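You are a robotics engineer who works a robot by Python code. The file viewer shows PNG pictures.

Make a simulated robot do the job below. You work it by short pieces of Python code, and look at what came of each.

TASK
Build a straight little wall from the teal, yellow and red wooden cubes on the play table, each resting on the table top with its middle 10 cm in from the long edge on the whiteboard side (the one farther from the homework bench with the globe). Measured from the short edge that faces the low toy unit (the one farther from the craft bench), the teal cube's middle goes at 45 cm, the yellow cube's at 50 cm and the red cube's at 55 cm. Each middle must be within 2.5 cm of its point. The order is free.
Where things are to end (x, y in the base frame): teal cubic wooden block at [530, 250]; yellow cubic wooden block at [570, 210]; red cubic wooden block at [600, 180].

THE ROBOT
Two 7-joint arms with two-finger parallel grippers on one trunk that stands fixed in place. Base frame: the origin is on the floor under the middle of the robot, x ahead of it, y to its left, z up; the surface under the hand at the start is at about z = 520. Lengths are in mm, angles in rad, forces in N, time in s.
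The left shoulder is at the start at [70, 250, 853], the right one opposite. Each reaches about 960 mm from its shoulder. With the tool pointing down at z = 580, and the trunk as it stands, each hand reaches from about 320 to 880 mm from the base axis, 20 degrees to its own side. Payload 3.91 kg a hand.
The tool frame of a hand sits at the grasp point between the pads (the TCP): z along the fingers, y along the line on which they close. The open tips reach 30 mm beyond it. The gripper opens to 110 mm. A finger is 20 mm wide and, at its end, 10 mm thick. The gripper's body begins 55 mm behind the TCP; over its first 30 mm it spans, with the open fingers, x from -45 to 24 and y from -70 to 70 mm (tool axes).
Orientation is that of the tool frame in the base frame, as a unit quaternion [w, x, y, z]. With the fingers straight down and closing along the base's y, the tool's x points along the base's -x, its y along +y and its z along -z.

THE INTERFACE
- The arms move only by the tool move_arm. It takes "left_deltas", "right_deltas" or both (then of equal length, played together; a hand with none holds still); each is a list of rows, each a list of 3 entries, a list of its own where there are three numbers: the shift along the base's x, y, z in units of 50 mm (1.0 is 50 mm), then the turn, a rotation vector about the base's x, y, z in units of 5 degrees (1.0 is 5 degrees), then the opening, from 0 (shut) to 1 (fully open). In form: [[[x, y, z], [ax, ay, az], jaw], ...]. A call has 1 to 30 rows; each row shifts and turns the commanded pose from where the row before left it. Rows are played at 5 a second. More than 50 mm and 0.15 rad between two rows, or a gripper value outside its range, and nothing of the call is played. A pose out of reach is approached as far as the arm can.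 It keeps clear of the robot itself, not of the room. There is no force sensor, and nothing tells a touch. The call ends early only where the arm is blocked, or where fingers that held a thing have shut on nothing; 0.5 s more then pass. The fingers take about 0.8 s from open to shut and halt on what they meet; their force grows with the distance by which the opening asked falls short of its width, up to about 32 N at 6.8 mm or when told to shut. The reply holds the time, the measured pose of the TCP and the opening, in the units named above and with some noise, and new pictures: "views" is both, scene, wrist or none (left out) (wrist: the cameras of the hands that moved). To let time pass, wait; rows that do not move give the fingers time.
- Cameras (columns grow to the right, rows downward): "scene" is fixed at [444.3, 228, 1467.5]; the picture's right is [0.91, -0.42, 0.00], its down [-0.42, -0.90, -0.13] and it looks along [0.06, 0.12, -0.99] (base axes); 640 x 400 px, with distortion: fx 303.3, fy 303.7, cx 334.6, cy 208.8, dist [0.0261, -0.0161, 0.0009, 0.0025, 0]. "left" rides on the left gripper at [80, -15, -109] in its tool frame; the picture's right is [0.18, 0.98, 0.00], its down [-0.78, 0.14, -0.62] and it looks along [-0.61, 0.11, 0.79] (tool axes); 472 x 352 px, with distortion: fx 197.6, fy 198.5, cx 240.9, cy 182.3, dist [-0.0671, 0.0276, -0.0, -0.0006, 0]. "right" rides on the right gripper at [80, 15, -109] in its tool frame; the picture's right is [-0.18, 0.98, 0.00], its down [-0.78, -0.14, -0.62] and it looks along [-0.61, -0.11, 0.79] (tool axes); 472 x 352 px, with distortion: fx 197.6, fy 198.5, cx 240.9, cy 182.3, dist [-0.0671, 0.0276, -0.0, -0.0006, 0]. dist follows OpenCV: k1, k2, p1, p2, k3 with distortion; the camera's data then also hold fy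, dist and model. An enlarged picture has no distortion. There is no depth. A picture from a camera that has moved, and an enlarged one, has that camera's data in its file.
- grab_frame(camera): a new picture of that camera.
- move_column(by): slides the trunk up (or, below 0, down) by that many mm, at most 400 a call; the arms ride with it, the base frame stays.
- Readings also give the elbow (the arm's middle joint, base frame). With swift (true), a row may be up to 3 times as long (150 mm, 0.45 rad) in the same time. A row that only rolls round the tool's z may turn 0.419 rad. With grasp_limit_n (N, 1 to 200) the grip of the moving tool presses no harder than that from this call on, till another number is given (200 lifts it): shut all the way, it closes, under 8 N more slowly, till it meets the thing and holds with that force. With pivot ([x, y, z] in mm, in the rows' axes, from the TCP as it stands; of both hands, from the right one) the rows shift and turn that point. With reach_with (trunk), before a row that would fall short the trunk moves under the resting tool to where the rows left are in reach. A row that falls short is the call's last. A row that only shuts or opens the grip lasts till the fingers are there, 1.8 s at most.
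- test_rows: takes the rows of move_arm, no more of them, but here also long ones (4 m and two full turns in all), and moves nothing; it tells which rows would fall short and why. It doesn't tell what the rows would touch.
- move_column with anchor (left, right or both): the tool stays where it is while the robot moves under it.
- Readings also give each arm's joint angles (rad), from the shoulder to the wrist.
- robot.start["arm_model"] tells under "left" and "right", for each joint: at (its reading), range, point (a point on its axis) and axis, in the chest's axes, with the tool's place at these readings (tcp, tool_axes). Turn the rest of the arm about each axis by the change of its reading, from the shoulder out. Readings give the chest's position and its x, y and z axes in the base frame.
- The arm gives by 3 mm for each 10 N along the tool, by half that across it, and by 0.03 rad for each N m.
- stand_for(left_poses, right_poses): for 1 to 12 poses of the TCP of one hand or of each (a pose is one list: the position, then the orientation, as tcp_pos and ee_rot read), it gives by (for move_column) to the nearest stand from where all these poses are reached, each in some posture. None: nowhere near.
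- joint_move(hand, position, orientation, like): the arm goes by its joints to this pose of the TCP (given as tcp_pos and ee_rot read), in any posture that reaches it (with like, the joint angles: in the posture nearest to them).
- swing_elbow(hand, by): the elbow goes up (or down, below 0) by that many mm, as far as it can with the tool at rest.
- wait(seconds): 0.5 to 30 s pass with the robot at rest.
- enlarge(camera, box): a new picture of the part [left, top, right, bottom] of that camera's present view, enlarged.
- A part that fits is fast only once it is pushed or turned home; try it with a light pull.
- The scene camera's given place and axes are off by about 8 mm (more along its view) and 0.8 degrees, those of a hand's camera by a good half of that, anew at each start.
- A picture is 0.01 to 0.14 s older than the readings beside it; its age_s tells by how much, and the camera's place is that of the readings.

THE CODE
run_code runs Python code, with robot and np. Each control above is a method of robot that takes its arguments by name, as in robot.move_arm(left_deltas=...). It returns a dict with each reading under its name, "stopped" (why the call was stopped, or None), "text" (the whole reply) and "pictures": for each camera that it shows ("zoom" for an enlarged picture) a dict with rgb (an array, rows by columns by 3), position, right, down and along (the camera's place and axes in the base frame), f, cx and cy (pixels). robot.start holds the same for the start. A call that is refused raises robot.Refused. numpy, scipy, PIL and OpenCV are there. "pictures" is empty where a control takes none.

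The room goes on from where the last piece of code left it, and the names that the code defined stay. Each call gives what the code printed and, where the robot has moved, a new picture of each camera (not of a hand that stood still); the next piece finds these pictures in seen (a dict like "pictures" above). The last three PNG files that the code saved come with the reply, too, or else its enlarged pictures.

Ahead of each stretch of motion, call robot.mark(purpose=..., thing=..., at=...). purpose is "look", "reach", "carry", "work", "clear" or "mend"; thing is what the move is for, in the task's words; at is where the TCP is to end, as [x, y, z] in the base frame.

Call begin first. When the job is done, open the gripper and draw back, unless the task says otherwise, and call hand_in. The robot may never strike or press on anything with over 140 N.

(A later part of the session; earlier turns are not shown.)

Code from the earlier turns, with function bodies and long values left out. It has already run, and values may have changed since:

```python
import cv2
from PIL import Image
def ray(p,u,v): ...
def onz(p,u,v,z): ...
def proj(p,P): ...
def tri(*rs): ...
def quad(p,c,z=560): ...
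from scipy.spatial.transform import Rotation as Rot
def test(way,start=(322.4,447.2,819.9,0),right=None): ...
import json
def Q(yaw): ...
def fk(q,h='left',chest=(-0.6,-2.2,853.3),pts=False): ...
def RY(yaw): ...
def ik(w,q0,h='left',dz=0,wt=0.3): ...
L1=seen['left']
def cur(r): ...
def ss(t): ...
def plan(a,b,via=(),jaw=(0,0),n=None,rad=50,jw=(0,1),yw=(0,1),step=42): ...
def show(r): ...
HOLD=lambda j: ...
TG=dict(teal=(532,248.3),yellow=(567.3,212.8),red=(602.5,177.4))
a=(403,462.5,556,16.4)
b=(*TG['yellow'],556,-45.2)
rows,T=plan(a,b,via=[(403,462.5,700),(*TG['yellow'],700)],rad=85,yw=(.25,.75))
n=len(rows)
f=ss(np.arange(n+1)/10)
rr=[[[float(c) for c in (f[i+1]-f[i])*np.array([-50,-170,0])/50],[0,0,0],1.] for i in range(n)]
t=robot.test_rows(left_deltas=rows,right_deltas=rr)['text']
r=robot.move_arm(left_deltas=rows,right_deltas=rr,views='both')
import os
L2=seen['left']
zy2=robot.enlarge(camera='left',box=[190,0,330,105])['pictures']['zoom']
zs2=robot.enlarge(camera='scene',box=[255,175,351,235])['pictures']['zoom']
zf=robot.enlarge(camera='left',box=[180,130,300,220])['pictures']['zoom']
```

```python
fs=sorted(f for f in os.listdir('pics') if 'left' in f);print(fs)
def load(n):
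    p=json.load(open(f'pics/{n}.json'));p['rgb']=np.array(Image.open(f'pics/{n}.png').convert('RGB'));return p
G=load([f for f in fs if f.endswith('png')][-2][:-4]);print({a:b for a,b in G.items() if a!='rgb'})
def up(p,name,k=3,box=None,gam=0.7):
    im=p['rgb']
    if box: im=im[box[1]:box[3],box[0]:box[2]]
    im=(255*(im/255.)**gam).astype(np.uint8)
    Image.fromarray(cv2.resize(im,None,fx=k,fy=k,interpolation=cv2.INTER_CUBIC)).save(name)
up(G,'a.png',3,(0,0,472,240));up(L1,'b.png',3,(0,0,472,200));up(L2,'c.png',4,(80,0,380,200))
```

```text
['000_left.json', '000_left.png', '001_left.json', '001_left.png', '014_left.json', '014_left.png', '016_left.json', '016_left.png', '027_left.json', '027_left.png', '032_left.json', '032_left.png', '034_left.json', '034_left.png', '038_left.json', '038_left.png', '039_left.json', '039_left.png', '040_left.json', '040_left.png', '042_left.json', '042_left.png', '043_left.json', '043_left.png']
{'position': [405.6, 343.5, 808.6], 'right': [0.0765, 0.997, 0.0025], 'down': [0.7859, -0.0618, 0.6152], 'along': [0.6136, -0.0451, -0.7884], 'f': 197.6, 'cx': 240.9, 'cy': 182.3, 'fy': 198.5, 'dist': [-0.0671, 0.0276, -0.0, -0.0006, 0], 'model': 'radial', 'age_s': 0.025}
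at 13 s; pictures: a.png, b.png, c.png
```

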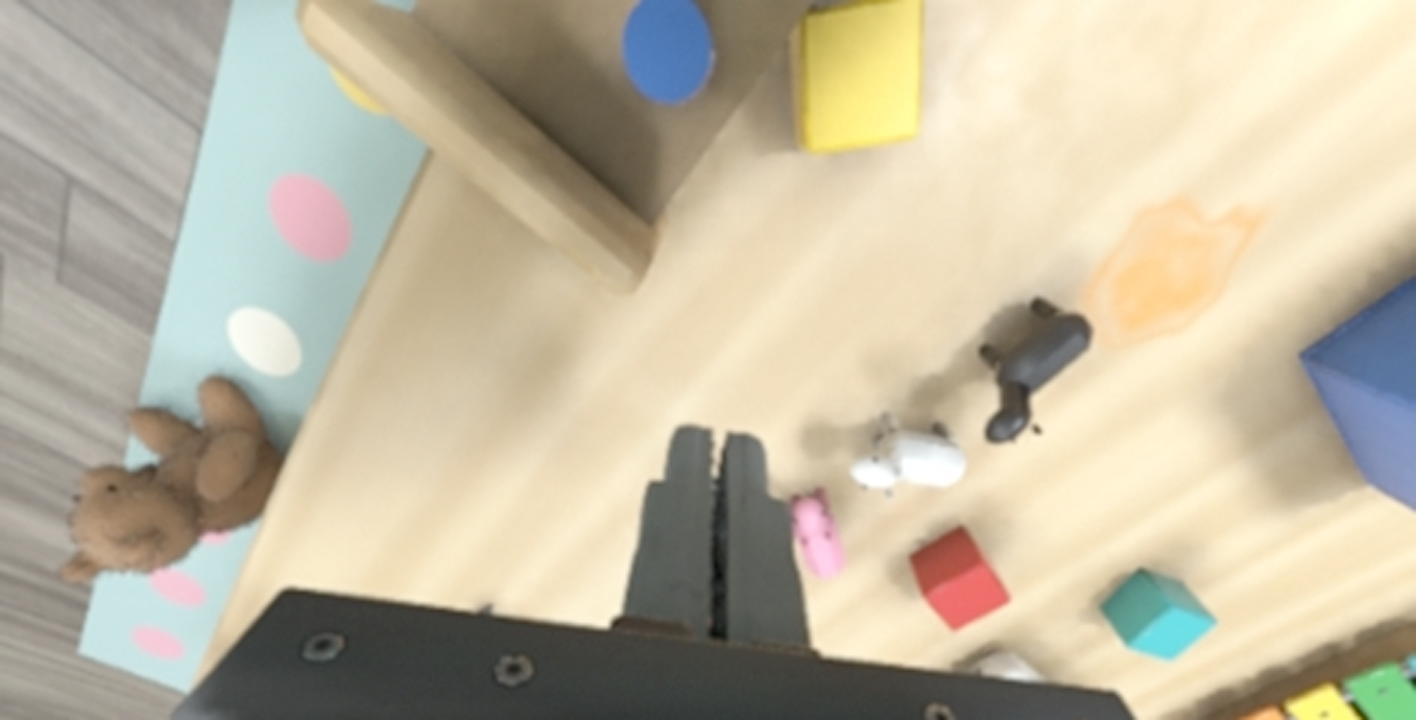

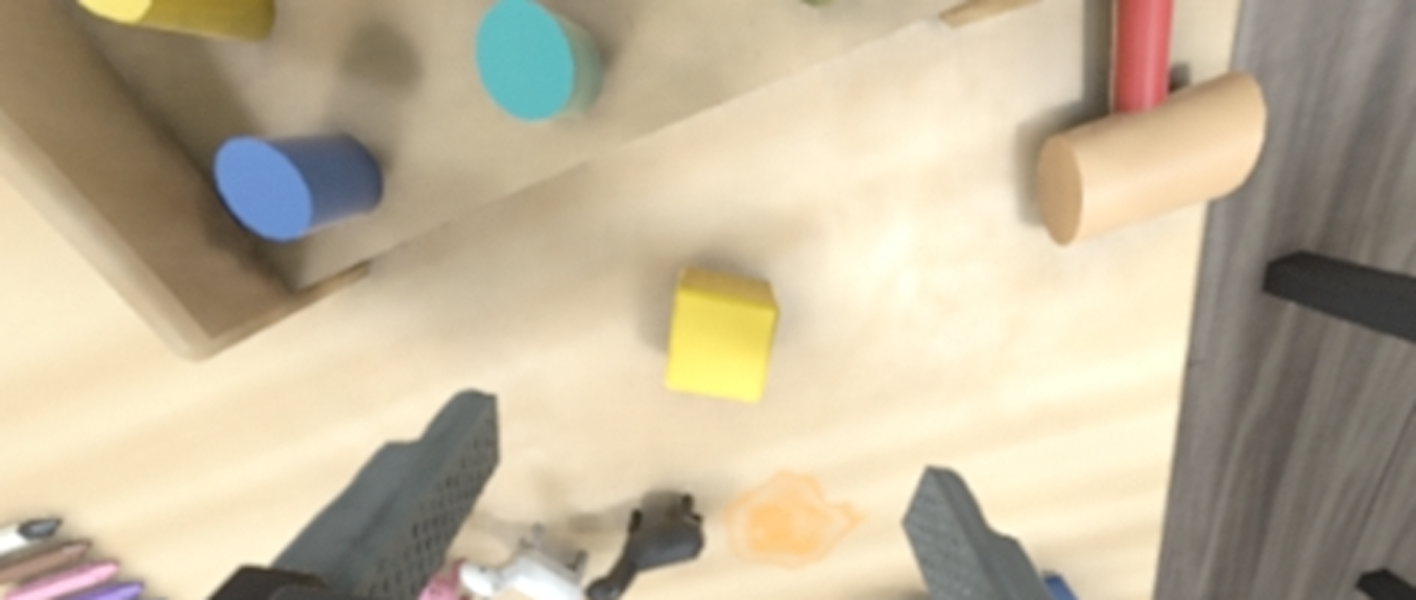

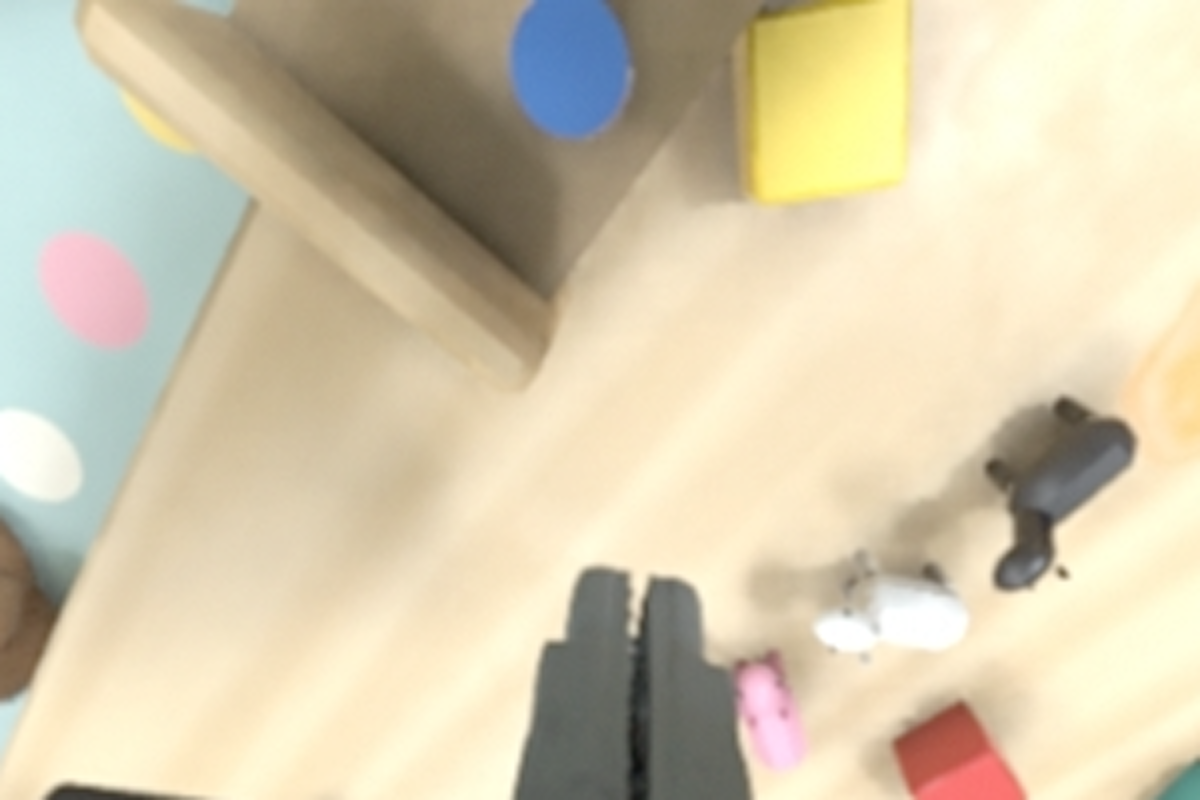

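```python
G=load('039_left');print(G['position'])
up(G,'a.png',7,(150,100,330,230))
print('plank corner',tri(ray(L1,295/3,291/3),ray(L2,80+552/4,303/4)))
print('board top',tri(ray(L1,200/3,357/3),ray(L2,80+520/4,390/4)))
print('blue',tri(ray(L1,263/3,188/3),ray(L2,80+570/4,62/4)))
for z in (570,580,590):
    print(z,[ (lambda X:(X.round(),round(X[0]+X[1])))(onz(p,*uv,z)) for p,uv in [(L1,(450/3,222/3)),(L1,(650/3,135/3)),(zy2,(190,125)),(zy2,(262,20)),(zy2,(135,200)),(G,(100,95)),(G,(200,55))]])
print('board foot',onz(L1,368/3,268/3,520),onz(G,50,122,520))
print('table edge',[onz(L2,u/3,v/3,520).round() for u,v in [(428,152),(330,365),(225,610)]])
zt=robot.enlarge(camera='left',box=[355,180,419,228])['pictures']['zoom']
zrd=robot.enlarge(camera='left',box=[288,168,352,216])['pictures']['zoom']
Image.fromarray(zt['rgb']).save('b.png');Image.fromarray(zrd['rgb']).save('c.png')
```

```text
[331.6, 424.7, 666.9]
plank corner (array([441.3, 317.4, 579.4]), [0.1, 0.1])
board top (array([452.9, 312.2, 619.2]), [0.5, 0.5])
blue (array([394.9, 331.6, 622.9]), [0.4, 0.4])
570 [(array([400., 360., 570.]), 759), (array([348., 411., 570.]), 759), (array([410., 349., 570.]), 759), (array([388., 371., 570.]), 758), (array([428., 330., 570.]), 758), (array([382., 376., 570.]), 758), (array([346., 413., 570.]), 760)]
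580 [(array([397., 363., 580.]), 759), (array([347., 412., 580.]), 759), (array([409., 349., 580.]), 758), (array([388., 370., 580.]), 758), (array([427., 331., 580.]), 757), (array([377., 381., 580.]), 758), (array([345., 414., 580.]), 759)]
590 [(array([393., 366., 590.]), 759), (array([346., 413., 590.]), 759), (array([409., 349., 590.]), 758), (array([389., 369., 590.]), 758), (array([426., 331., 590.]), 757), (array([372., 386., 590.]), 758), (array([343., 416., 590.]), 759)]
board foot [449.08080125 315.28973084 520.        ] [447.40086571 316.05419345 520.        ]
table edge [array([414., 221., 520.]), array([498., 137., 520.]), array([658., -23., 520.])]
at 13 s; pictures: a.png, b.png, c.png
```

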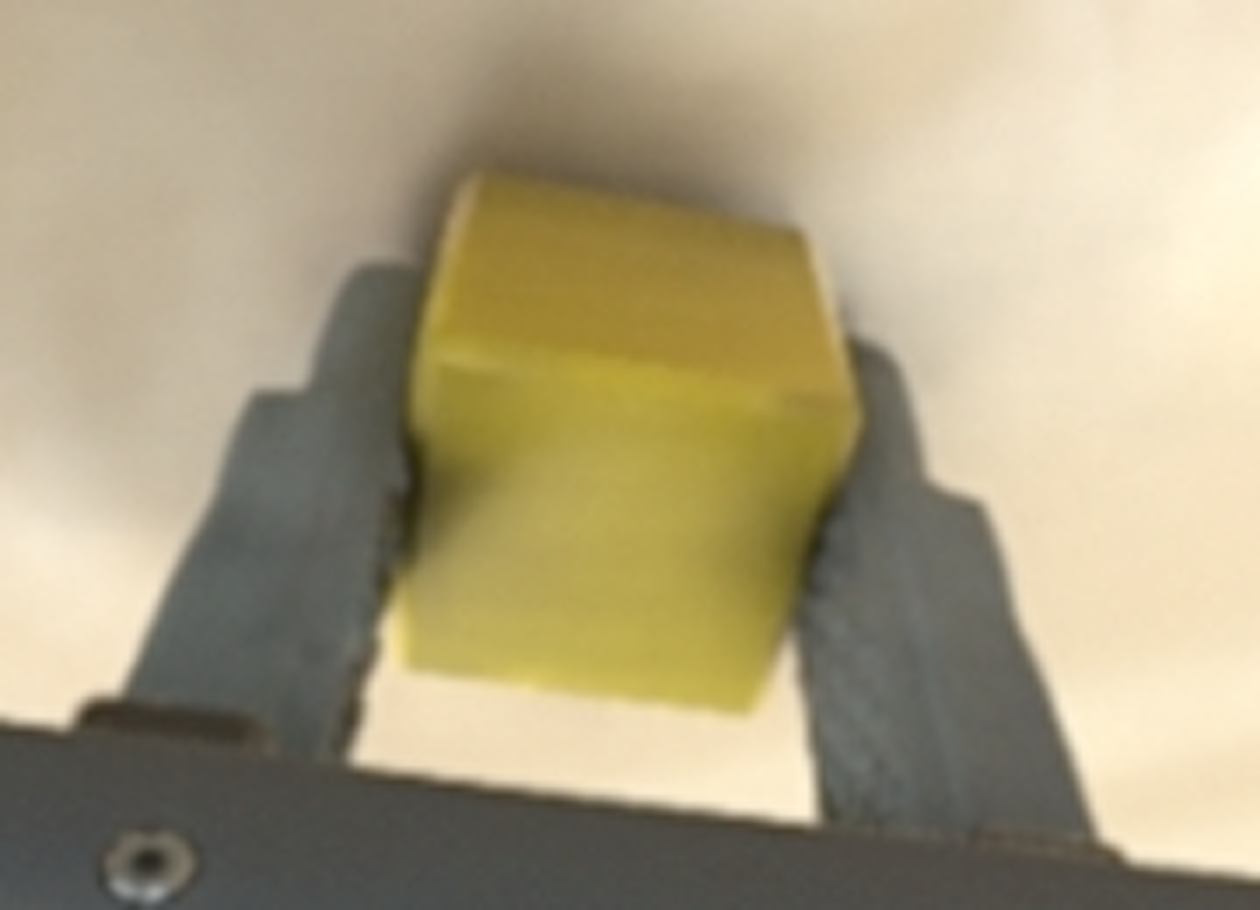

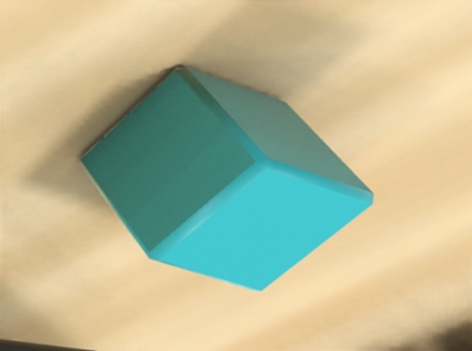

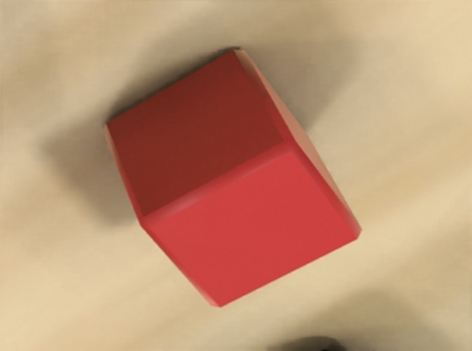

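```python
def RM(r):
    w,x,y,z=r['left_ee_rot'];return Rot.from_quat([x,y,z,w]).as_matrix()
A=RM(r);tp=np.array(r['left_tcp_pos'])
for uv in [(226,50),(195,45),(172,58),(162,117),(142,118),(133,160),(128,200),(110,288),(93,297),(220,300),(243,55),(285,62),(299,137),(327,145),(335,200),(355,335),(375,345)]:
    o,d=ray(zf,*uv);o=A.T@(o-tp);d=A.T@d;print(uv,(o+d*(10-o[0])/d[0]).round(1))
Pt=quad(zt,[(147,258),(264,156),(375,195),(261,292)],559)
Pr=quad(zrd,[(139,221),(293,137),(363,236),(218,309)],559)
Py=quad(zy2,[(257,14),(395,-14),(386,154),(262,176)],559);print(Py.round(1))
```

```text
(226, 50) [10.  -4.3 32.1]
(195, 45) [ 10.  -10.6  32.1]
(172, 58) [ 10.  -14.8  25. ]
(162, 117) [ 10.  -15.    3.3]
(142, 118) [ 10.  -18.3   2. ]
(133, 160) [ 10.  -18.5 -10.5]
(128, 200) [ 10.  -18.1 -20.7]
(110, 288) [ 10.  -18.3 -39. ]
(93, 297) [ 10.  -20.2 -41. ]
(220, 300) [ 10.   -4.1 -38.7]
(243, 55) [10.  -0.8 31.1]
(285, 62) [10.   7.9 31.1]
(299, 137) [10.   9.1  3.6]
(327, 145) [10.  14.   2.4]
(335, 200) [ 10.   13.8 -13.3]
(355, 335) [ 10.   13.6 -41.8]
(375, 345) [ 10.   16.1 -43.1]
[691.3 605.  559. ] [40.4 38.5 39.7 40.3] [66.2 64.2 68.9 65.3]
[648.6 468.4 559. ] [39.6 40.3 38.5 40.2] [36.7 35.1 36.6 36.6]
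[403.8 391.6 559. ] [39.8 40.  40.6 40. ] [4.2 3.9 4.1 2.8]
[[385.3 370.6 559. ]
 [382.4 410.3 559. ]
 [422.3 413.  559. ]
 [425.2 372.5 559. ]]
at 13 s; pictures: none, as the robot has not moved
```

```python
def boxpts(x,y,z,s=2.5):
    g=np.meshgrid(*[np.linspace(a,b,max(2,int((b-a)/s)+1)) for a,b in (x,y,z)],indexing='ij');P=np.stack(g,-1)
    m=np.zeros(P.shape[:3],bool);m[[0,-1]]=1;m[:,[0,-1]]=1;m[:,:,[0,-1]]=1;return P[m]
def hand(g):
    h=g/2;F=[]
    for s in (1,-1):
        for t,z in ((10.5,(3,31)),(15.5,(-41,3)),(18,(-55,-41))):
            F.append(boxpts((-10,10),tuple(sorted((s*h,s*(h+t)))),z))
    B=np.r_[boxpts((-45,24),(-70,70),(-85,-55),4),boxpts((-50,45),(-75,75),(-140,-85),6),boxpts((62,105),(-35,5),(-140,-95),6)]
    return np.concatenate(F),B
def sdbox(P,lo,hi):
    c=(np.array(lo)+hi)/2;q=np.abs(P-c)-(np.array(hi)-c);return np.linalg.norm(np.maximum(q,0),axis=1)+np.minimum(q.max(1),0)
def obst(P):
    U=np.c_[(P[:,0]-P[:,1])/2**.5,(P[:,0]+P[:,1])/2**.5,P[:,2]];d={}
    d['plank']=sdbox(U,(-150,440,555),(86,762.5/2**.5,580)).min()
    d['board']=sdbox(U,(85,435,520),(104,770/2**.5,624)).min()
    for n,c in dict(blue=(395.5,335,625),tealp=(342.5,387.5,624),green=(289,441,625),orange=(311,356,635),yel=(363,304,632)).items():
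        a=np.hypot(P[:,0]-c[0],P[:,1]-c[1])-12.5;b=P[:,2]-c[2];d[n]=(np.hypot(np.maximum(a,0),np.maximum(b,0))+np.minimum(np.maximum(a,b),0)).min()
    d['table']=P[:,2].min()-520;return d
def RT(yaw,tilt): return Rot.from_euler('z',yaw,degrees=True).as_matrix()@Rot.from_euler('y',tilt,degrees=True).as_matrix()@RY(0)
cy=np.array([404.6,394.8,540]);F,B=hand(60)
for nm,yaw,sg in (('A',3.8,1),('A+',8,1),('B',93.8,-1)):
  for tilt in (0,15,20,25,30,40):
    for off in (3,7):
        R=RT(yaw,tilt);ex=np.array([np.cos(np.radians(yaw)),np.sin(np.radians(yaw)),0])
        p=cy+ex*off+R[:,1]*6*sg
        s=(524-(F@R.T)[:,2].min()-540)/np.cos(np.radians(tilt));p=p-R[:,2]*s
        f=obst(F@R.T+p);b=obst(B@R.T+p)
        print(nm,tilt,off,p.round(1),'F',{k:round(v,1) for k,v in f.items() if v<15 and k!='table'},'B',{k:round(v,1) for k,v in b.items() if v<20})
```

```text
A 0 3 [407.2 401.  555. ] F {'plank': np.float64(-5.2), 'blue': np.float64(5.6)} B {'board': np.float64(8.4), 'blue': np.float64(-11.6), 'tealp': np.float64(17.9), 'orange': np.float64(15.0), 'yel': np.float64(10.7)}
A 0 7 [411.2 401.3 555. ] F {'plank': np.float64(-2.2), 'blue': np.float64(7.3)} B {'board': np.float64(8.4), 'blue': np.float64(-11.6), 'tealp': np.float64(20.0), 'orange': np.float64(15.0), 'yel': np.float64(11.8)}
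A 15 3 [411.6 401.3 556.5] F {'plank': np.float64(-1.7), 'blue': np.float64(9.5)} B {'board': np.float64(8.4), 'blue': np.float64(-0.9)}
A 15 7 [415.6 401.5 556.5] F {'plank': np.float64(0.8), 'blue': np.float64(11.6)} B {'board': np.float64(8.4), 'blue': np.float64(3.1)}
A 20 3 [413.2 401.4 556.6] F {'plank': np.float64(-1.0), 'blue': np.float64(10.3)} B {'board': np.float64(8.4), 'blue': np.float64(5.8)}
A 20 7 [417.2 401.6 556.6] F {'plank': np.float64(2.0), 'blue': np.float64(12.6)} B {'board': np.float64(8.4), 'blue': np.float64(9.8)}
A 25 3 [414.8 401.5 556.3] F {'plank': np.float64(0.3), 'blue': np.float64(11.2)} B {'board': np.float64(8.4), 'blue': np.float64(12.7)}
A 25 7 [418.8 401.8 556.3] F {'plank': np.float64(3.3), 'blue': np.float64(12.7)} B {'board': np.float64(8.4), 'blue': np.float64(16.7)}
A 30 3 [416.3 401.6 555.8] F {'plank': np.float64(1.6), 'blue': np.float64(12.1)} B {'board': np.float64(8.4), 'blue': np.float64(19.4)}
A 30 7 [420.3 401.9 555.8] F {'plank': np.float64(4.6), 'blue': np.float64(12.6)} B {'board': np.float64(8.4)}
A 40 3 [419.1 401.8 554.2] F {'plank': np.float64(4.1), 'blue': np.float64(12.1)} B {'board': np.float64(8.5)}
A 40 7 [423.1 402.  554.2] F {'plank': np.float64(7.1), 'blue': np.float64(12.4)} B {'board': np.float64(8.4)}
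A+ 0 3 [406.7 401.2 555. ] F {'plank': np.float64(-3.3), 'blue': np.float64(6.5)} B {'board': np.float64(10.9), 'blue': np.float64(-10.5), 'tealp': np.float64(17.9), 'orange': np.float64(15.0), 'yel': np.float64(10.4)}
A+ 0 7 [410.7 401.7 555. ] F {'plank': np.float64(-0.1), 'blue': np.float64(8.9)} B {'board': np.float64(10.9), 'blue': np.float64(-10.5), 'orange': np.float64(15.0), 'yel': np.float64(12.3)}
A+ 15 3 [411.1 401.8 556.5] F {'plank': np.float64(-0.1), 'blue': np.float64(10.9)} B {'board': np.float64(10.9), 'blue': np.float64(3.4)}
A+ 15 7 [415.1 402.3 556.5] F {'plank': np.float64(3.1), 'blue': np.float64(13.4)} B {'board': np.float64(10.9), 'blue': np.float64(7.4)}
A+ 20 3 [412.7 402.  556.6] F {'plank': np.float64(1.2), 'blue': np.float64(11.8)} B {'board': np.float64(10.9), 'blue': np.float64(10.2)}
A+ 20 7 [416.7 402.6 556.6] F {'plank': np.float64(4.4), 'blue': np.float64(13.1)} B {'board': np.float64(10.9), 'blue': np.float64(14.2)}
A+ 25 3 [414.3 402.2 556.3] F {'plank': np.float64(2.5), 'blue': np.float64(11.7)} B {'board': np.float64(10.9), 'blue': np.float64(17.0)}
A+ 25 7 [418.2 402.8 556.3] F {'plank': np.float64(5.7), 'blue': np.float64(12.9)} B {'board': np.float64(10.9)}
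A+ 30 3 [415.8 402.4 555.8] F {'plank': np.float64(3.9), 'blue': np.float64(11.5)} B {'board': np.float64(10.9)}
A+ 30 7 [419.8 403.  555.8] F {'plank': np.float64(7.1), 'blue': np.float64(12.7)} B {'board': np.float64(10.9)}
A+ 40 3 [418.5 402.8 554.2] F {'plank': np.float64(6.2), 'blue': np.float64(11.4)} B {'board': np.float64(11.0)}
A+ 40 7 [422.5 403.4 554.2] F {'plank': np.float64(8.8), 'blue': np.float64(12.5)} B {'board': np.float64(12.2)}
B 0 3 [410.4 398.2 555. ] F {'plank': np.float64(-8.2), 'tealp': np.float64(8.0)} B {'blue': np.float64(15.7), 'tealp': np.float64(-10.3), 'orange': np.float64(15.5)}
B 0 7 [410.1 402.2 555. ] F {'plank': np.float64(-5.6), 'tealp': np.float64(7.9)} B {'blue': np.float64(17.3), 'tealp': np.float64(-10.2), 'orange': np.float64(15.3)}
B 15 3 [410.1 402.6 556.5] F {'plank': np.float64(-4.7), 'tealp': np.float64(10.4)} B {'tealp': np.float64(-8.1)}
B 15 7 [409.8 406.6 556.5] F {'plank': np.float64(-2.5), 'tealp': np.float64(10.8)} B {'tealp': np.float64(-6.6)}
B 20 3 [410.  404.2 556.6] F {'plank': np.float64(-4.0), 'tealp': np.float64(10.5)} B {'tealp': np.float64(-3.9)}
B 20 7 [409.7 408.2 556.6] F {'plank': np.float64(-1.9), 'tealp': np.float64(11.2)} B {'tealp': np.float64(0.0)}
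B 25 3 [409.9 405.8 556.3] F {'plank': np.float64(-2.8), 'tealp': np.float64(10.7)} B {'tealp': np.float64(2.9)}
B 25 7 [409.6 409.8 556.3] F {'plank': np.float64(-0.8), 'tealp': np.float64(11.6)} B {'tealp': np.float64(6.8)}
B 30 3 [409.8 407.3 555.8] F {'plank': np.float64(-2.3), 'tealp': np.float64(11.0)} B {'tealp': np.float64(9.6)}
B 30 7 [409.5 411.3 555.8] F {'plank': np.float64(0.3), 'tealp': np.float64(12.2)} B {'tealp': np.float64(13.6)}
B 40 3 [409.6 410.1 554.2] F {'plank': np.float64(-0.1), 'tealp': np.float64(12.0)} B {'plank': np.float64(18.8)}
B 40 7 [409.3 414.1 554.2] F {'plank': np.float64(2.5), 'tealp': np.float64(13.6)} B {}
at 13 s; pictures: none, as the robot has not moved
```

```python
def plan2(pa,Ra,pb,Rb,yw=(0,1),**k):
    rows,T=plan((*pa,0),(*pb,1),yw=yw,**k);rv=Rot.from_matrix(Rb@Ra.T).as_rotvec()
    for i,rw in enumerate(rows): rw[1]=[float(c) for c in np.degrees(rv)*(T[i+1,3]-T[i,3])/5]
    return rows,[(t[:3],Rot.from_rotvec(rv*t[3]).as_matrix()@Ra,t[4]) for t in T]
def clear(T,g=None):
    out=[]
    for p,R,j in T:
        F,B=hand(g or j*110);d=obst(np.r_[F,B]@R.T+p);d.pop('table');k=min(d,key=d.get);out.append(f'{k}:{d[k]:.0f}')
    print(' '.join(out))
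def longrows(seq):
    return [[[float(c) for c in (np.array(b[0])-a[0])/50],[float(c) for c in np.degrees(Rot.from_matrix(b[1]@a[1].T).as_rotvec())/5],0.5] for a,b in zip(seq,seq[1:])]
Rg=RT(7,30);pg=np.array([418.9,402.6,555.8]);pp=pg-Rg[:,2]*80
p0=np.array(r['left_tcp_pos']);R0=RM(r)
rows1,T1=plan2(p0,R0,pp,Rg,via=[pg-Rg[:,2]*135],jaw=(0.02,60/110),jw=(0,.7),n=8,yw=(0,.85));clear(T1)
rows2,T2=plan2(pp,Rg,pg,Rg,jaw=(60/110,60/110),n=6);clear(T2)
for yaw in (-45,45):
    Rp=RT(yaw,30);pl=np.array([*TG['yellow'],555.8])+15*np.array([np.cos(np.radians(yaw)),np.sin(np.radians(yaw)),0])
    print(yaw,robot.test_rows(left_deltas=rows1+rows2+longrows([(pg,Rg),((450,430,620),Rg),((480,400,690),Rg),(pl+[0,0,130],Rp),(pl,Rp),(pl+[0,0,100],Rp)]))['text'])
```

```text
board:50 board:48 board:47 board:46 board:45 board:42 board:40 board:39 plank:37
plank:37 plank:32 plank:22 plank:14 plank:7 plank:7 plank:6
-45 every row is in reach
45 every row is in reach
at 13 s; pictures: scene
```

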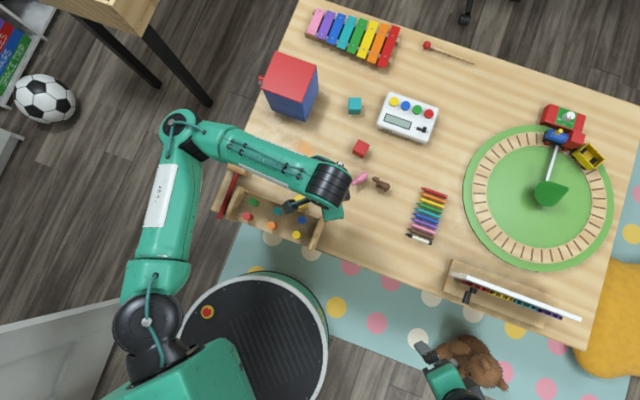

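```python
robot.mark(purpose='mend',thing='yellow cube',at=[float(c) for c in pg])
r=robot.move_arm(left_deltas=rows1,grasp_limit_n=200,views='wrist');show(r);print(r['left_elbow'],pp)
L3=r['pictures']['left'];u,v=proj(L3,[404,392,550])[0]
zy4=robot.enlarge(camera='left',box=[int(u-70),int(v-45),int(u+50),int(v+45)])['pictures']['zoom']
```

```text
None [457.1 408.3 626.5   6.9] 60.0 [-0.258, -0.058, 0.964, -0.016] [1.206, 1.173, -1.271, 1.784, 1.787, -1.95, 0.777] [520.5, -78.0, 846.3]
[235.1, 611.9, 798.1] [458.60184607 407.47477374 625.0820323 ]
at 15 s; pictures: scene, left, 055_zoom.png
```

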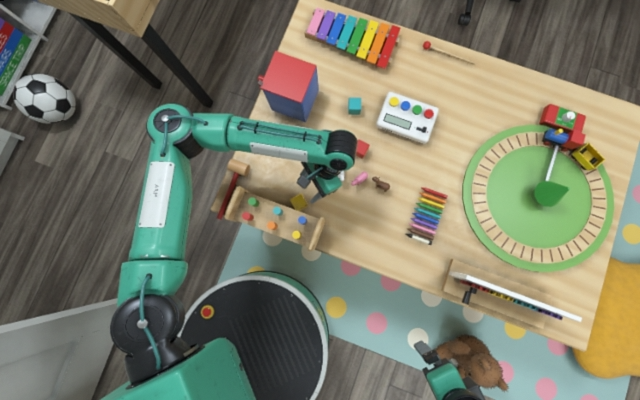

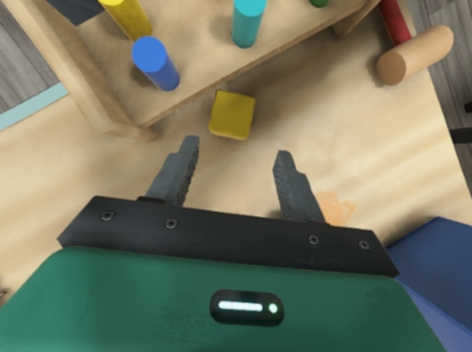

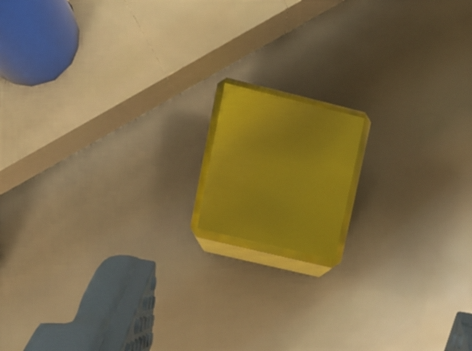

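```python
P=quad(zy4,[(218,75),(372,114),(341,268),(189,234)],559)
P=quad(zy4,[(225,83),(364,118),(336,256),(199,225)],560)
for uv in [(0,172),(150,87),(300,2)]: X=onz(zy4,*uv,580);print(X.round(1),X[0]+X[1])
A=RM(r);tp=np.array(r['left_tcp_pos']);print(A.T@(np.r_[P.mean(0)[:2],540]-tp))
for uv in [(155,262),(458,313)]:
    o,d=ray(zy4,*uv);o=A.T@(o-tp);d=A.T@d;print(uv,(o+d*(30-o[2])/d[2]).round(1))
```

```text
[404.  392.4 559. ] [40.4 40.  40.7 40.1] [3.7 4.3 3.8 3.9]
[403.6 392.4 560. ] [36.4 35.6 36.5 35.7] [3.7 4.2 3.8 4. ]
[426.  331.7 580. ] 757.6807152702255
[398.4 359.2 580. ] 757.6514820162607
[370.8 386.8 580. ] 757.6221766309917
[  4.48468352  -9.23473831 102.4469056 ]
(155, 262) [ 10.8 -32.5  30. ]
(458, 313) [10.5 30.5 30. ]
at 15 s; pictures: none, as the robot has not moved
```

```python
pg=pg+[1,-1.7,-1.3]
rows2,T2=plan2(pp,Rg,pg,Rg,via=[pg-Rg[:,2]*55],jaw=(60/110,60/110),n=7)
robot.mark(purpose='mend',thing='yellow cube',at=[float(c) for c in pg])
r=robot.move_arm(left_deltas=rows2+[HOLD(0.)],views='wrist');show(r);print(pg)
zy5=robot.enlarge(camera='left',box=[165,90,315,202])['pictures']['zoom']
```

```text
None [419.3 401.8 555.9   6.9] 39.1 [-0.258, -0.058, 0.964, -0.015] [1.072, 1.216, -1.314, 1.866, 1.709, -1.796, 0.777] [520.3, -78.1, 846.3]
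[419.9 400.9 554.5]
at 18 s; pictures: scene, left, 058_zoom.png
```

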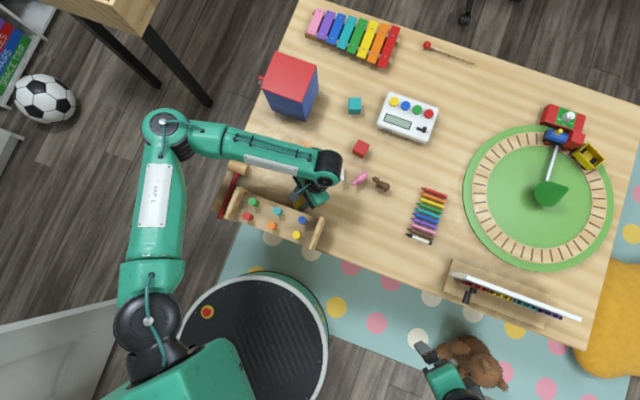

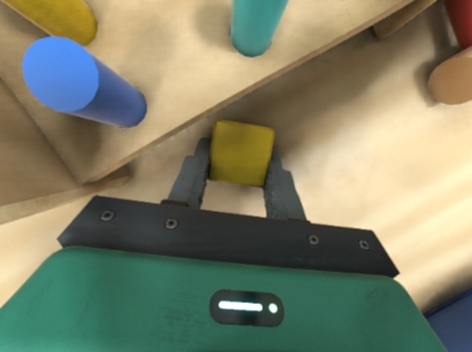

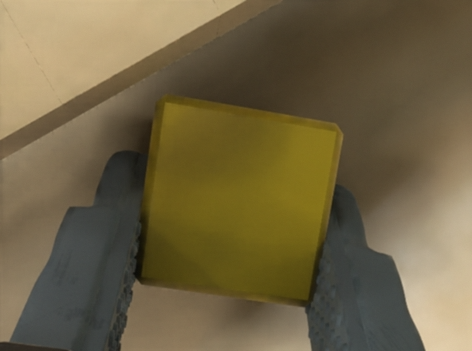

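```python
P=quad(zy5,[(159,93),(345,124),(310,307),(134,283)],559)
A=RM(r);tp=np.array(r['left_tcp_pos']);oc=A.T@(np.r_[P.mean(0)[:2],540]-tp);print(oc);oc[1]=0
Rp=RT(-45,30);pl=np.r_[(np.array([*TG['yellow'],540])-Rp@oc)[:2],pg[2]];print(pl)
rows,T=plan2(pg,Rg,pl,Rp,via=[(460,412,625),(545,330,635),pl+[0,0,75]],rad=50,n=17,yw=(.2,.78));clear(T,40)
cub=boxpts((-20,20),(-20,20),(-20,20))@Rot.from_euler('z',7,degrees=True).as_matrix().T@Rg+oc
cc=[round(min(v for k,v in obst(cub@R.T+p).items() if k!='table')) for p,R,j in T];print(cc,[round((cub@R.T+p)[:,2].min()) for p,R,j in T])
t=robot.test_rows(left_deltas=rows)['text'];print(t);assert 'every row' in t and min(cc)>=0 and min(cc[3:])>12
robot.mark(purpose='carry',thing='yellow cube',at=[float(c) for c in pl])
r=robot.move_arm(left_deltas=rows,views='wrist');show(r)
zy6=robot.enlarge(camera='left',box=[165,90,315,202])['pictures']['zoom']
```

```text
[403.4 398.2 559. ] [40.  40.4 39.2 40.3] [7.3 5.8 7.  6.9]
[ 6.07448555 -1.72109623 21.85275721]
[578.74596392 201.35403608 554.5       ]
board:9 board:9 board:10 plank:17 plank:26 plank:37 board:36 board:35 board:40 board:58 board:78 board:100 board:122 board:135 board:139 board:139 board:138 board:136
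[0, 2, 7, 14, 24, 33, 41, 37, 37, 48, 66, 87, 108, 122, 126, 127, 127, 127] [519, 522, 531, 545, 563, 581, 592, 595, 597, 598, 597, 596, 589, 571, 550, 533, 522, 519]
every row is in reach
None [578.9 202.8 557.2 -44.9] 39.1 [-0.239, 0.369, 0.893, 0.099] [1.597, 0.466, -1.96, 1.461, 1.737, -1.71, 0.182] [520.8, -78.3, 846.1]
at 22 s; pictures: scene, left, 062_zoom.png
```

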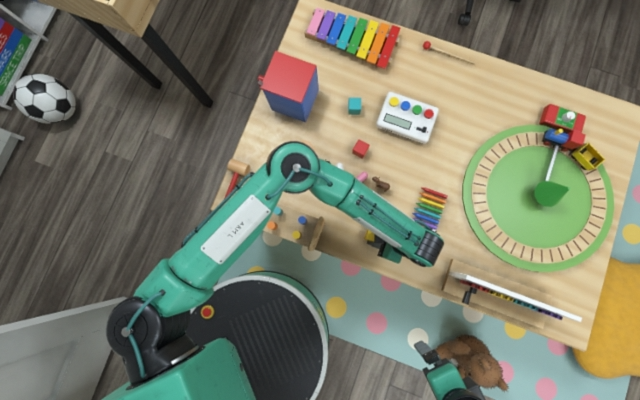

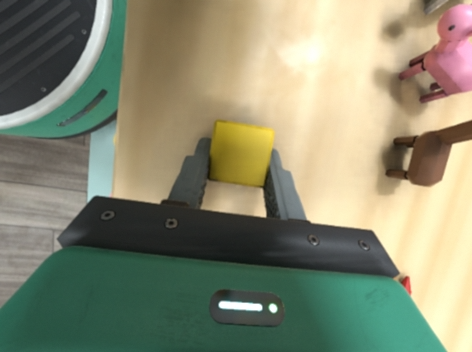

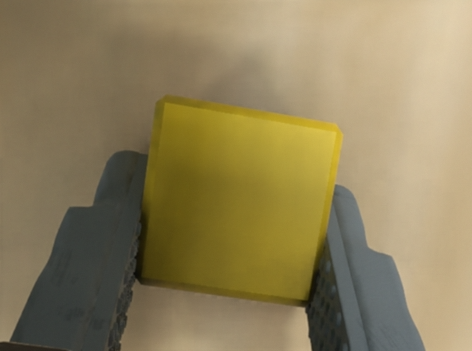

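```python
Lp=r['pictures']['left'];P=quad(zy6,[(159,93),(345,124),(310,307),(134,283)],560)
E=[onz(Lp,*uv,520) for uv in [(127,10),(119,100),(113,190)]];print('from edge',[(P.mean(0)[:2].sum()-e[:2].sum())/2**.5 for e in E])
J=0.64
robot.mark(purpose='clear',thing='yellow cube',at=[float(c) for c in pl])
r=robot.move_arm(left_deltas=[[[0,0,-1.2/50],[0,0,0],0.],HOLD(J)]);show(r)
pa=pl+[0,0,-1.2];pb=np.array([693,606,635.]);Rb=RY(-25.5)
rows,T=plan2(pa,Rp,pb,Rb,via=[pa+[0,0,120],pb+[0,0,40]],rad=80,jaw=(J,J),n=19,yw=(.22,.75))
t=robot.test_rows(left_deltas=rows+longrows([(pb,Rb),(pb-[0,0,81],Rb)]))['text'];print(t);assert 'every row' in t
robot.mark(purpose='reach',thing='teal cube',at=[693,606,555])
r=robot.move_arm(left_deltas=rows,views='wrist');show(r)
def zoomat(X,w=45):
    u,v=proj(r['pictures']['left'],X)[0];return robot.enlarge(camera='left',box=[int(u-w),int(v-.75*w),int(u+w),int(v+.75*w)])['pictures']['zoom']
zt=zoomat([693,606,550])
```

```text
[564.8 214.  560. ] [39.8 40.2 39.  40. ] [45.7 44.2 45.4 45.3]
from edge [np.float64(100.66688885932676), np.float64(100.8923735558596), np.float64(100.05594514325266)]
None [578.6 202.5 555.2 -45. ] 70.0 [-0.24, 0.369, 0.892, 0.1] [1.593, 0.466, -1.96, 1.461, 1.735, -1.71, 0.182] [522.0, -77.5, 846.0]
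every row is in reach
None [691.3 606.  638.1 -25.7] 70.0 [-0.001, 0.222, 0.975, 0.001] [1.648, 0.923, -1.827, 0.855, 1.737, -1.457, -0.531] [521.8, -77.5, 846.2]
at 27 s; pictures: scene, left, 067_zoom.png
```

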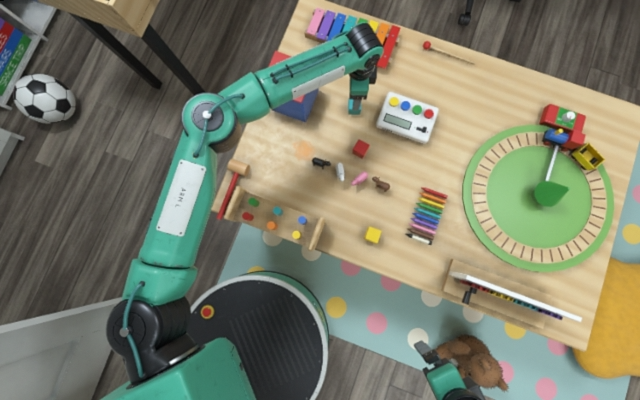

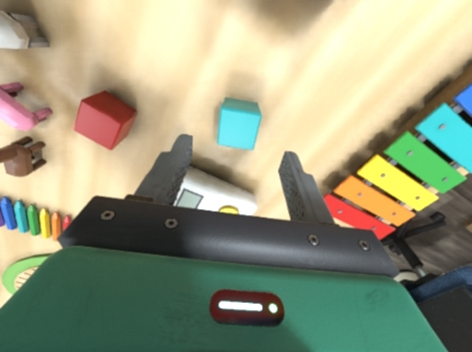

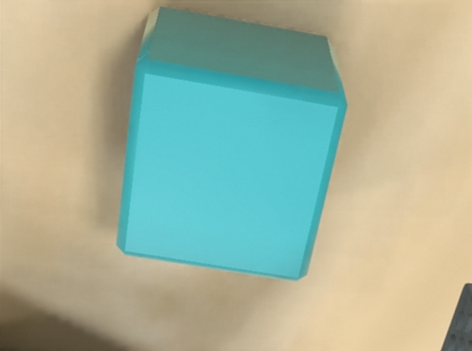

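```python
P=quad(zt,[(145,73),(338,107),(299,275),(125,250)],560)
zrd=zoomat([650,470,545])
A=RM(r);tp=np.array(r['left_tcp_pos']);c=P.mean(0)+A@[-2,1.7,0];print(c)
assert np.linalg.norm(c[:2]-pb[:2])<12
pg=np.r_[c[:2]+(pb-tp)[:2]*.7,553.5];Rg=Rb
rows,T=plan2(pb,Rb,pg,Rg,jaw=(J,J),n=6)
robot.mark(purpose='reach',thing='teal cube',at=[float(c) for c in pg])
r=robot.move_arm(left_deltas=rows+[HOLD(0.)],views='wrist');show(r)
zg=robot.enlarge(camera='left',box=[165,100,315,212])['pictures']['zoom']
```

```text
[688.7 605.2 560. ] [36.2 35.6 36.2 36.2] [64.8 65.  65.6 64.9]
[691.25023774 605.85674683 559.997772  ]
None [690.7 606.9 554.8 -25.5] 39.0 [-0.001, 0.221, 0.975, 0.001] [1.513, 0.89, -1.843, 0.798, 1.768, -1.323, -0.559] [521.8, -77.5, 846.2]
at 30 s; pictures: scene, left, 069_zoom.png, 071_zoom.png
```

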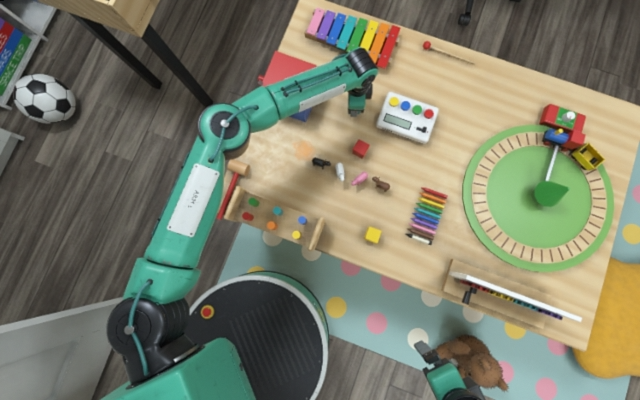

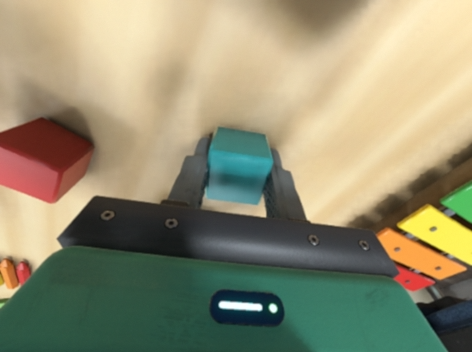

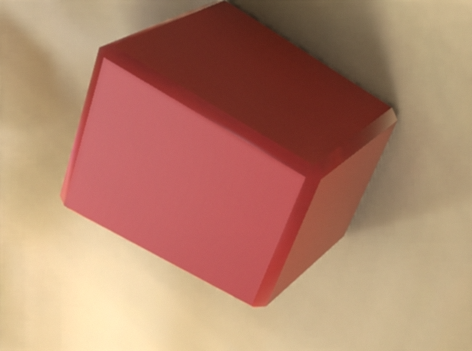

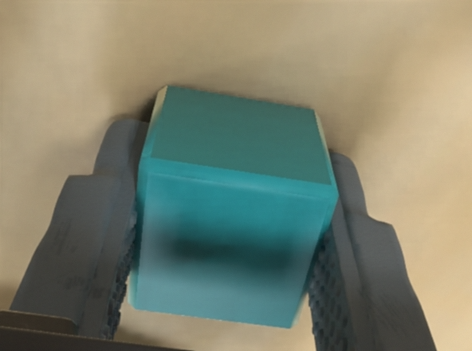

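```python
P=quad(zg,[(149,173),(328,198),(293,326),(135,306)],560)
A=RM(r);tp=np.array(r['left_tcp_pos']);oc=A.T@(np.r_[P.mean(0)[:2],540]-tp);print(oc)
Pr=quad(zrd,[(103,58),(307,177),(253,303),(66,205)],560)
assert abs(oc[0])<5
Rp=RY(-45);pl=np.array([TG['teal'][0],TG['teal'][1],552.8])
rows,T=plan2(pg,Rg,pl,Rp,via=[pg+[0,0,100],pl+[0,0,100]],rad=60,n=20,yw=(.2,.7));clear(T[10:],70)
t=robot.test_rows(left_deltas=rows)['text'];print(t);assert 'every row' in t
robot.mark(purpose='carry',thing='teal cube',at=[float(c) for c in pl])
r=robot.move_arm(left_deltas=rows,views='wrist');show(r)
zg=robot.enlarge(camera='left',box=[165,100,315,212])['pictures']['zoom']
```

```text
[691.3 605.7 560. ] [36.3 36.3 37.7 35.9] [65.4 66.5 64.7 64.3]
[-1.14859466 -0.86825683 14.79600029]
[646.4 469.  560. ] [36.4 35.6 35.9 35.6] [36.8 36.  36.9 36.9]
board:143 board:111 board:84 board:69 board:72 board:82 board:81 board:57 board:39 board:28 board:24
every row is in reach
None [530.9 251.4 556.1 -44.8] 39.0 [0.0, 0.381, 0.925, 0.0] [1.609, 0.887, -1.911, 1.925, 1.485, -1.269, 0.265] [521.7, -77.5, 846.2]
at 34 s; pictures: scene, left, 075_zoom.png
```

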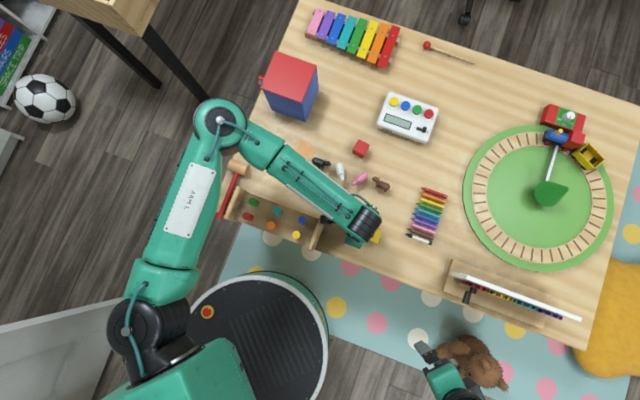

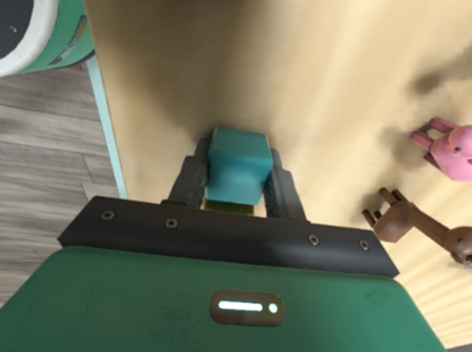

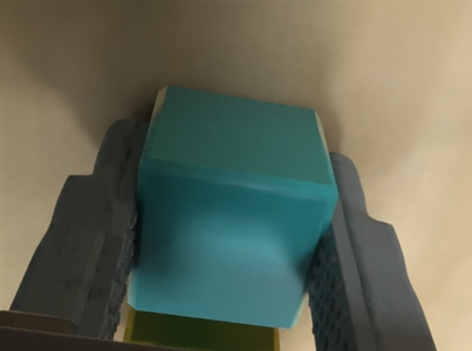

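```python
robot.mark(purpose='clear',thing='teal cube',at=[float(c) for c in pl])
r=robot.move_arm(left_deltas=[[[0,-.8/50,-1./50],[0,0,0],0.],HOLD(J)]);show(r)
pa=pl+[0,-.8,-1.];pb=np.array([649.5,469.5,635.]);Rb=RY(-53.6)
rows,T=plan2(pa,Rp,pb,Rb,via=[pa+[0,0,115],pb+[0,0,32]],rad=65,jaw=(J,J),n=14,yw=(.3,.8));clear(T[:7])
t=robot.test_rows(left_deltas=rows+longrows([(pb,Rb),(pb-[0,0,81],Rb)]))['text'];print(t);assert 'every row' in t
robot.mark(purpose='reach',thing='red cube',at=[649,469,554])
r=robot.move_arm(left_deltas=rows,views='wrist');show(r)
zrd=zoomat([649,469,545],50)
```

```text
None [531.3 249.  554.6 -44.8] 70.1 [-0.001, 0.381, 0.925, 0.0] [1.607, 0.883, -1.911, 1.927, 1.484, -1.271, 0.269] [521.7, -77.5, 846.2]
board:23 board:28 board:43 board:65 board:87 board:81 board:72
every row is in reach
None [648.3 469.4 638.8 -53.7] 70.1 [0.0, 0.452, 0.892, -0.001] [1.709, 1.014, -1.85, 1.382, 1.677, -1.424, -0.586] [521.7, -77.5, 846.2]
at 38 s; pictures: scene, left, 080_zoom.png
```

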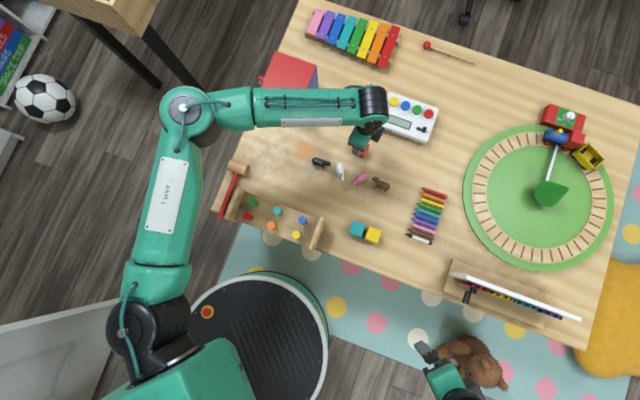

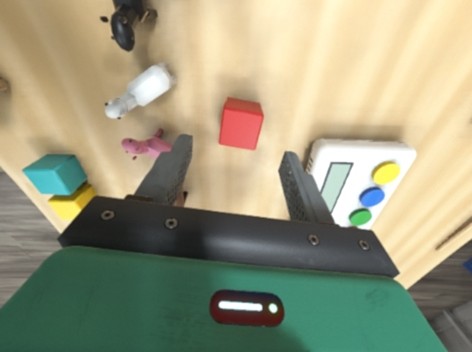

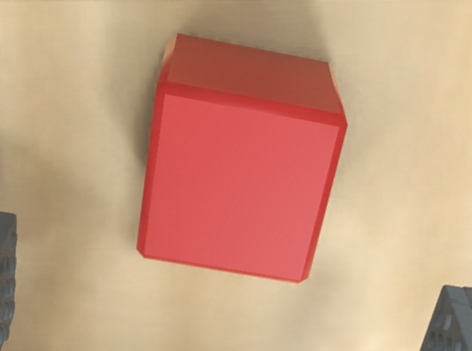

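```python
P=quad(zrd,[(165,95),(339,127),(301,278),(145,254)],560)
A=RM(r);tp=np.array(r['left_tcp_pos']);c=P.mean(0)+A@[-2,1.7,0];print(c)
assert np.linalg.norm(c[:2]-pb[:2])<12
pg=np.r_[c[:2]+(pb-tp)[:2]*.7,553.5];Rg=Rb
rows,T=plan2(pb,Rb,pg,Rg,jaw=(J,J),n=6)
robot.mark(purpose='reach',thing='red cube',at=[float(c) for c in pg])
r=robot.move_arm(left_deltas=rows+[HOLD(0.)],views='wrist');show(r)
zg=robot.enlarge(camera='left',box=[165,100,315,212])['pictures']['zoom']
zw=robot.enlarge(camera='scene',box=[330,207,410,257])['pictures']['zoom']
```

```text
[646.5 470.8 560. ] [36.3 35.7 36.1 36.1] [36.4 36.4 37.  36.6]
[649.04388023 470.15829566 559.99877516]
None [648.7 472.7 555.2 -53.6] 39.0 [-0.001, 0.451, 0.893, 0.0] [1.581, 0.984, -1.88, 1.335, 1.651, -1.281, -0.597] [521.6, -77.5, 846.2]
at 41 s; pictures: scene, left, 083_zoom.png, 084_zoom.png
```

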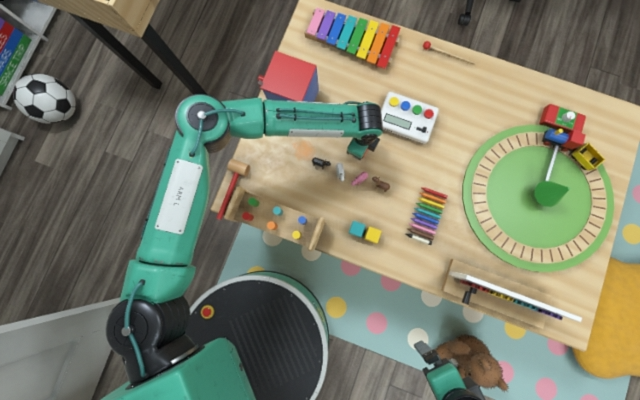

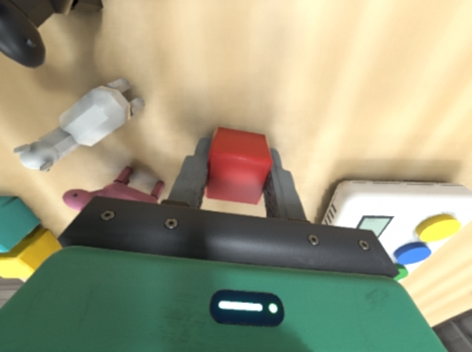

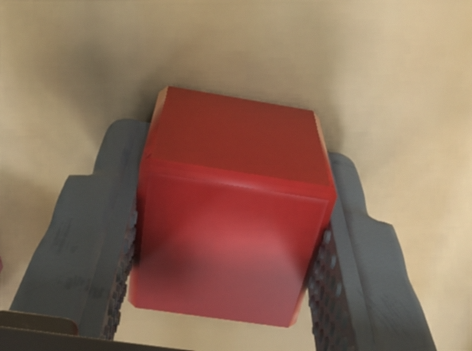

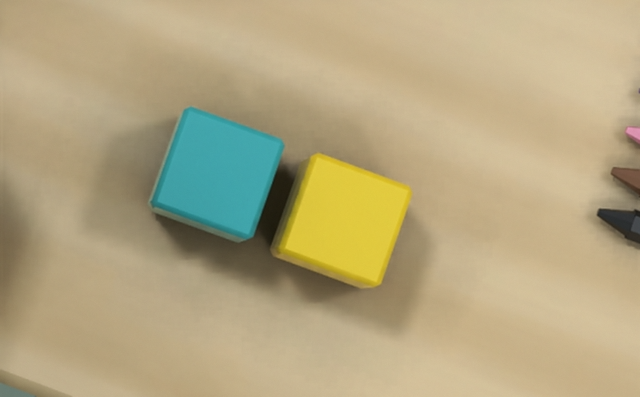

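```python
Rp=RY(-45);pl=np.array([TG['red'][0]+.3,TG['red'][1]-1.8,552.3])
rows,T=plan2(pg,Rg,pl,Rp,via=[pg+[0,0,110],pl+[0,0,105]],rad=60,n=18,yw=(.2,.7))
t=robot.test_rows(left_deltas=rows)['text'];print(t);assert 'every row' in t
robot.mark(purpose='carry',thing='red cube',at=[float(c) for c in pl])
r=robot.move_arm(left_deltas=rows,views='wrist');show(r)
```

```text
every row is in reach
None [602.3 176.3 555.9 -44.9] 39.0 [0.0, 0.382, 0.924, 0.0] [1.599, 0.634, -1.887, 1.665, 1.569, -1.265, 0.244] [520.8, -78.6, 846.1]
at 45 s; pictures: scene, left
```

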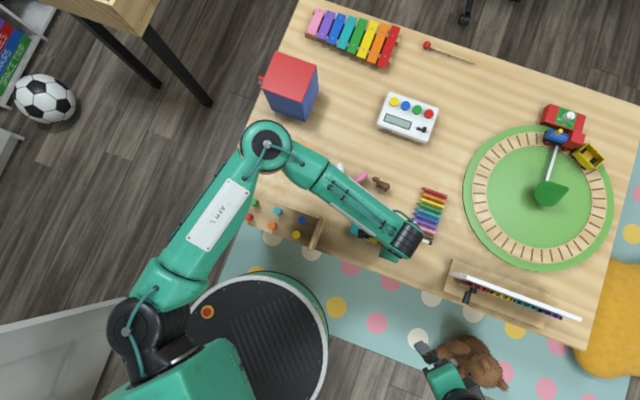

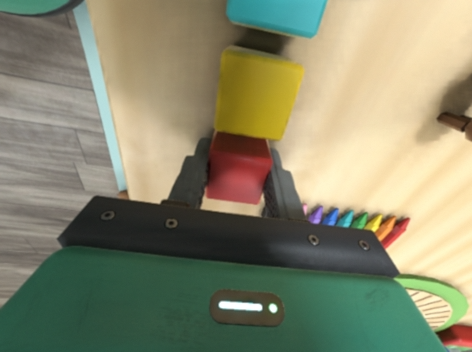

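```python
pa=pl+[0,0,-.5];pb=np.array([595,260,730.])
rows,T=plan2(pa,Rp,pb,Rp,via=[pa+[0,0,110]],rad=60,jaw=(J,1.),jw=(.4,.9),n=9)
robot.mark(purpose='clear',thing='red cube',at=[float(c) for c in pb])
r=robot.move_arm(left_deltas=[[[0,0,-.5/50],[0,0,0],0.],HOLD(J)]+rows,views='both');show(r)
zw=robot.enlarge(camera='scene',box=[333,210,413,260])['pictures']['zoom']
zw2=zoomat([567,213,550],70)
z2b=robot.enlarge(camera='scene',box=[200,140,460,320])['pictures']['zoom']
```

```text
None [593.9 261.6 731.2 -44.9] 109.0 [0.001, 0.382, 0.924, 0.0] [1.861, 0.841, -1.789, 1.738, 1.761, -1.534, 0.089] [521.1, -78.6, 845.8]
at 48 s; pictures: scene, left, 090_zoom.png, 091_zoom.png, 092_zoom.png
```

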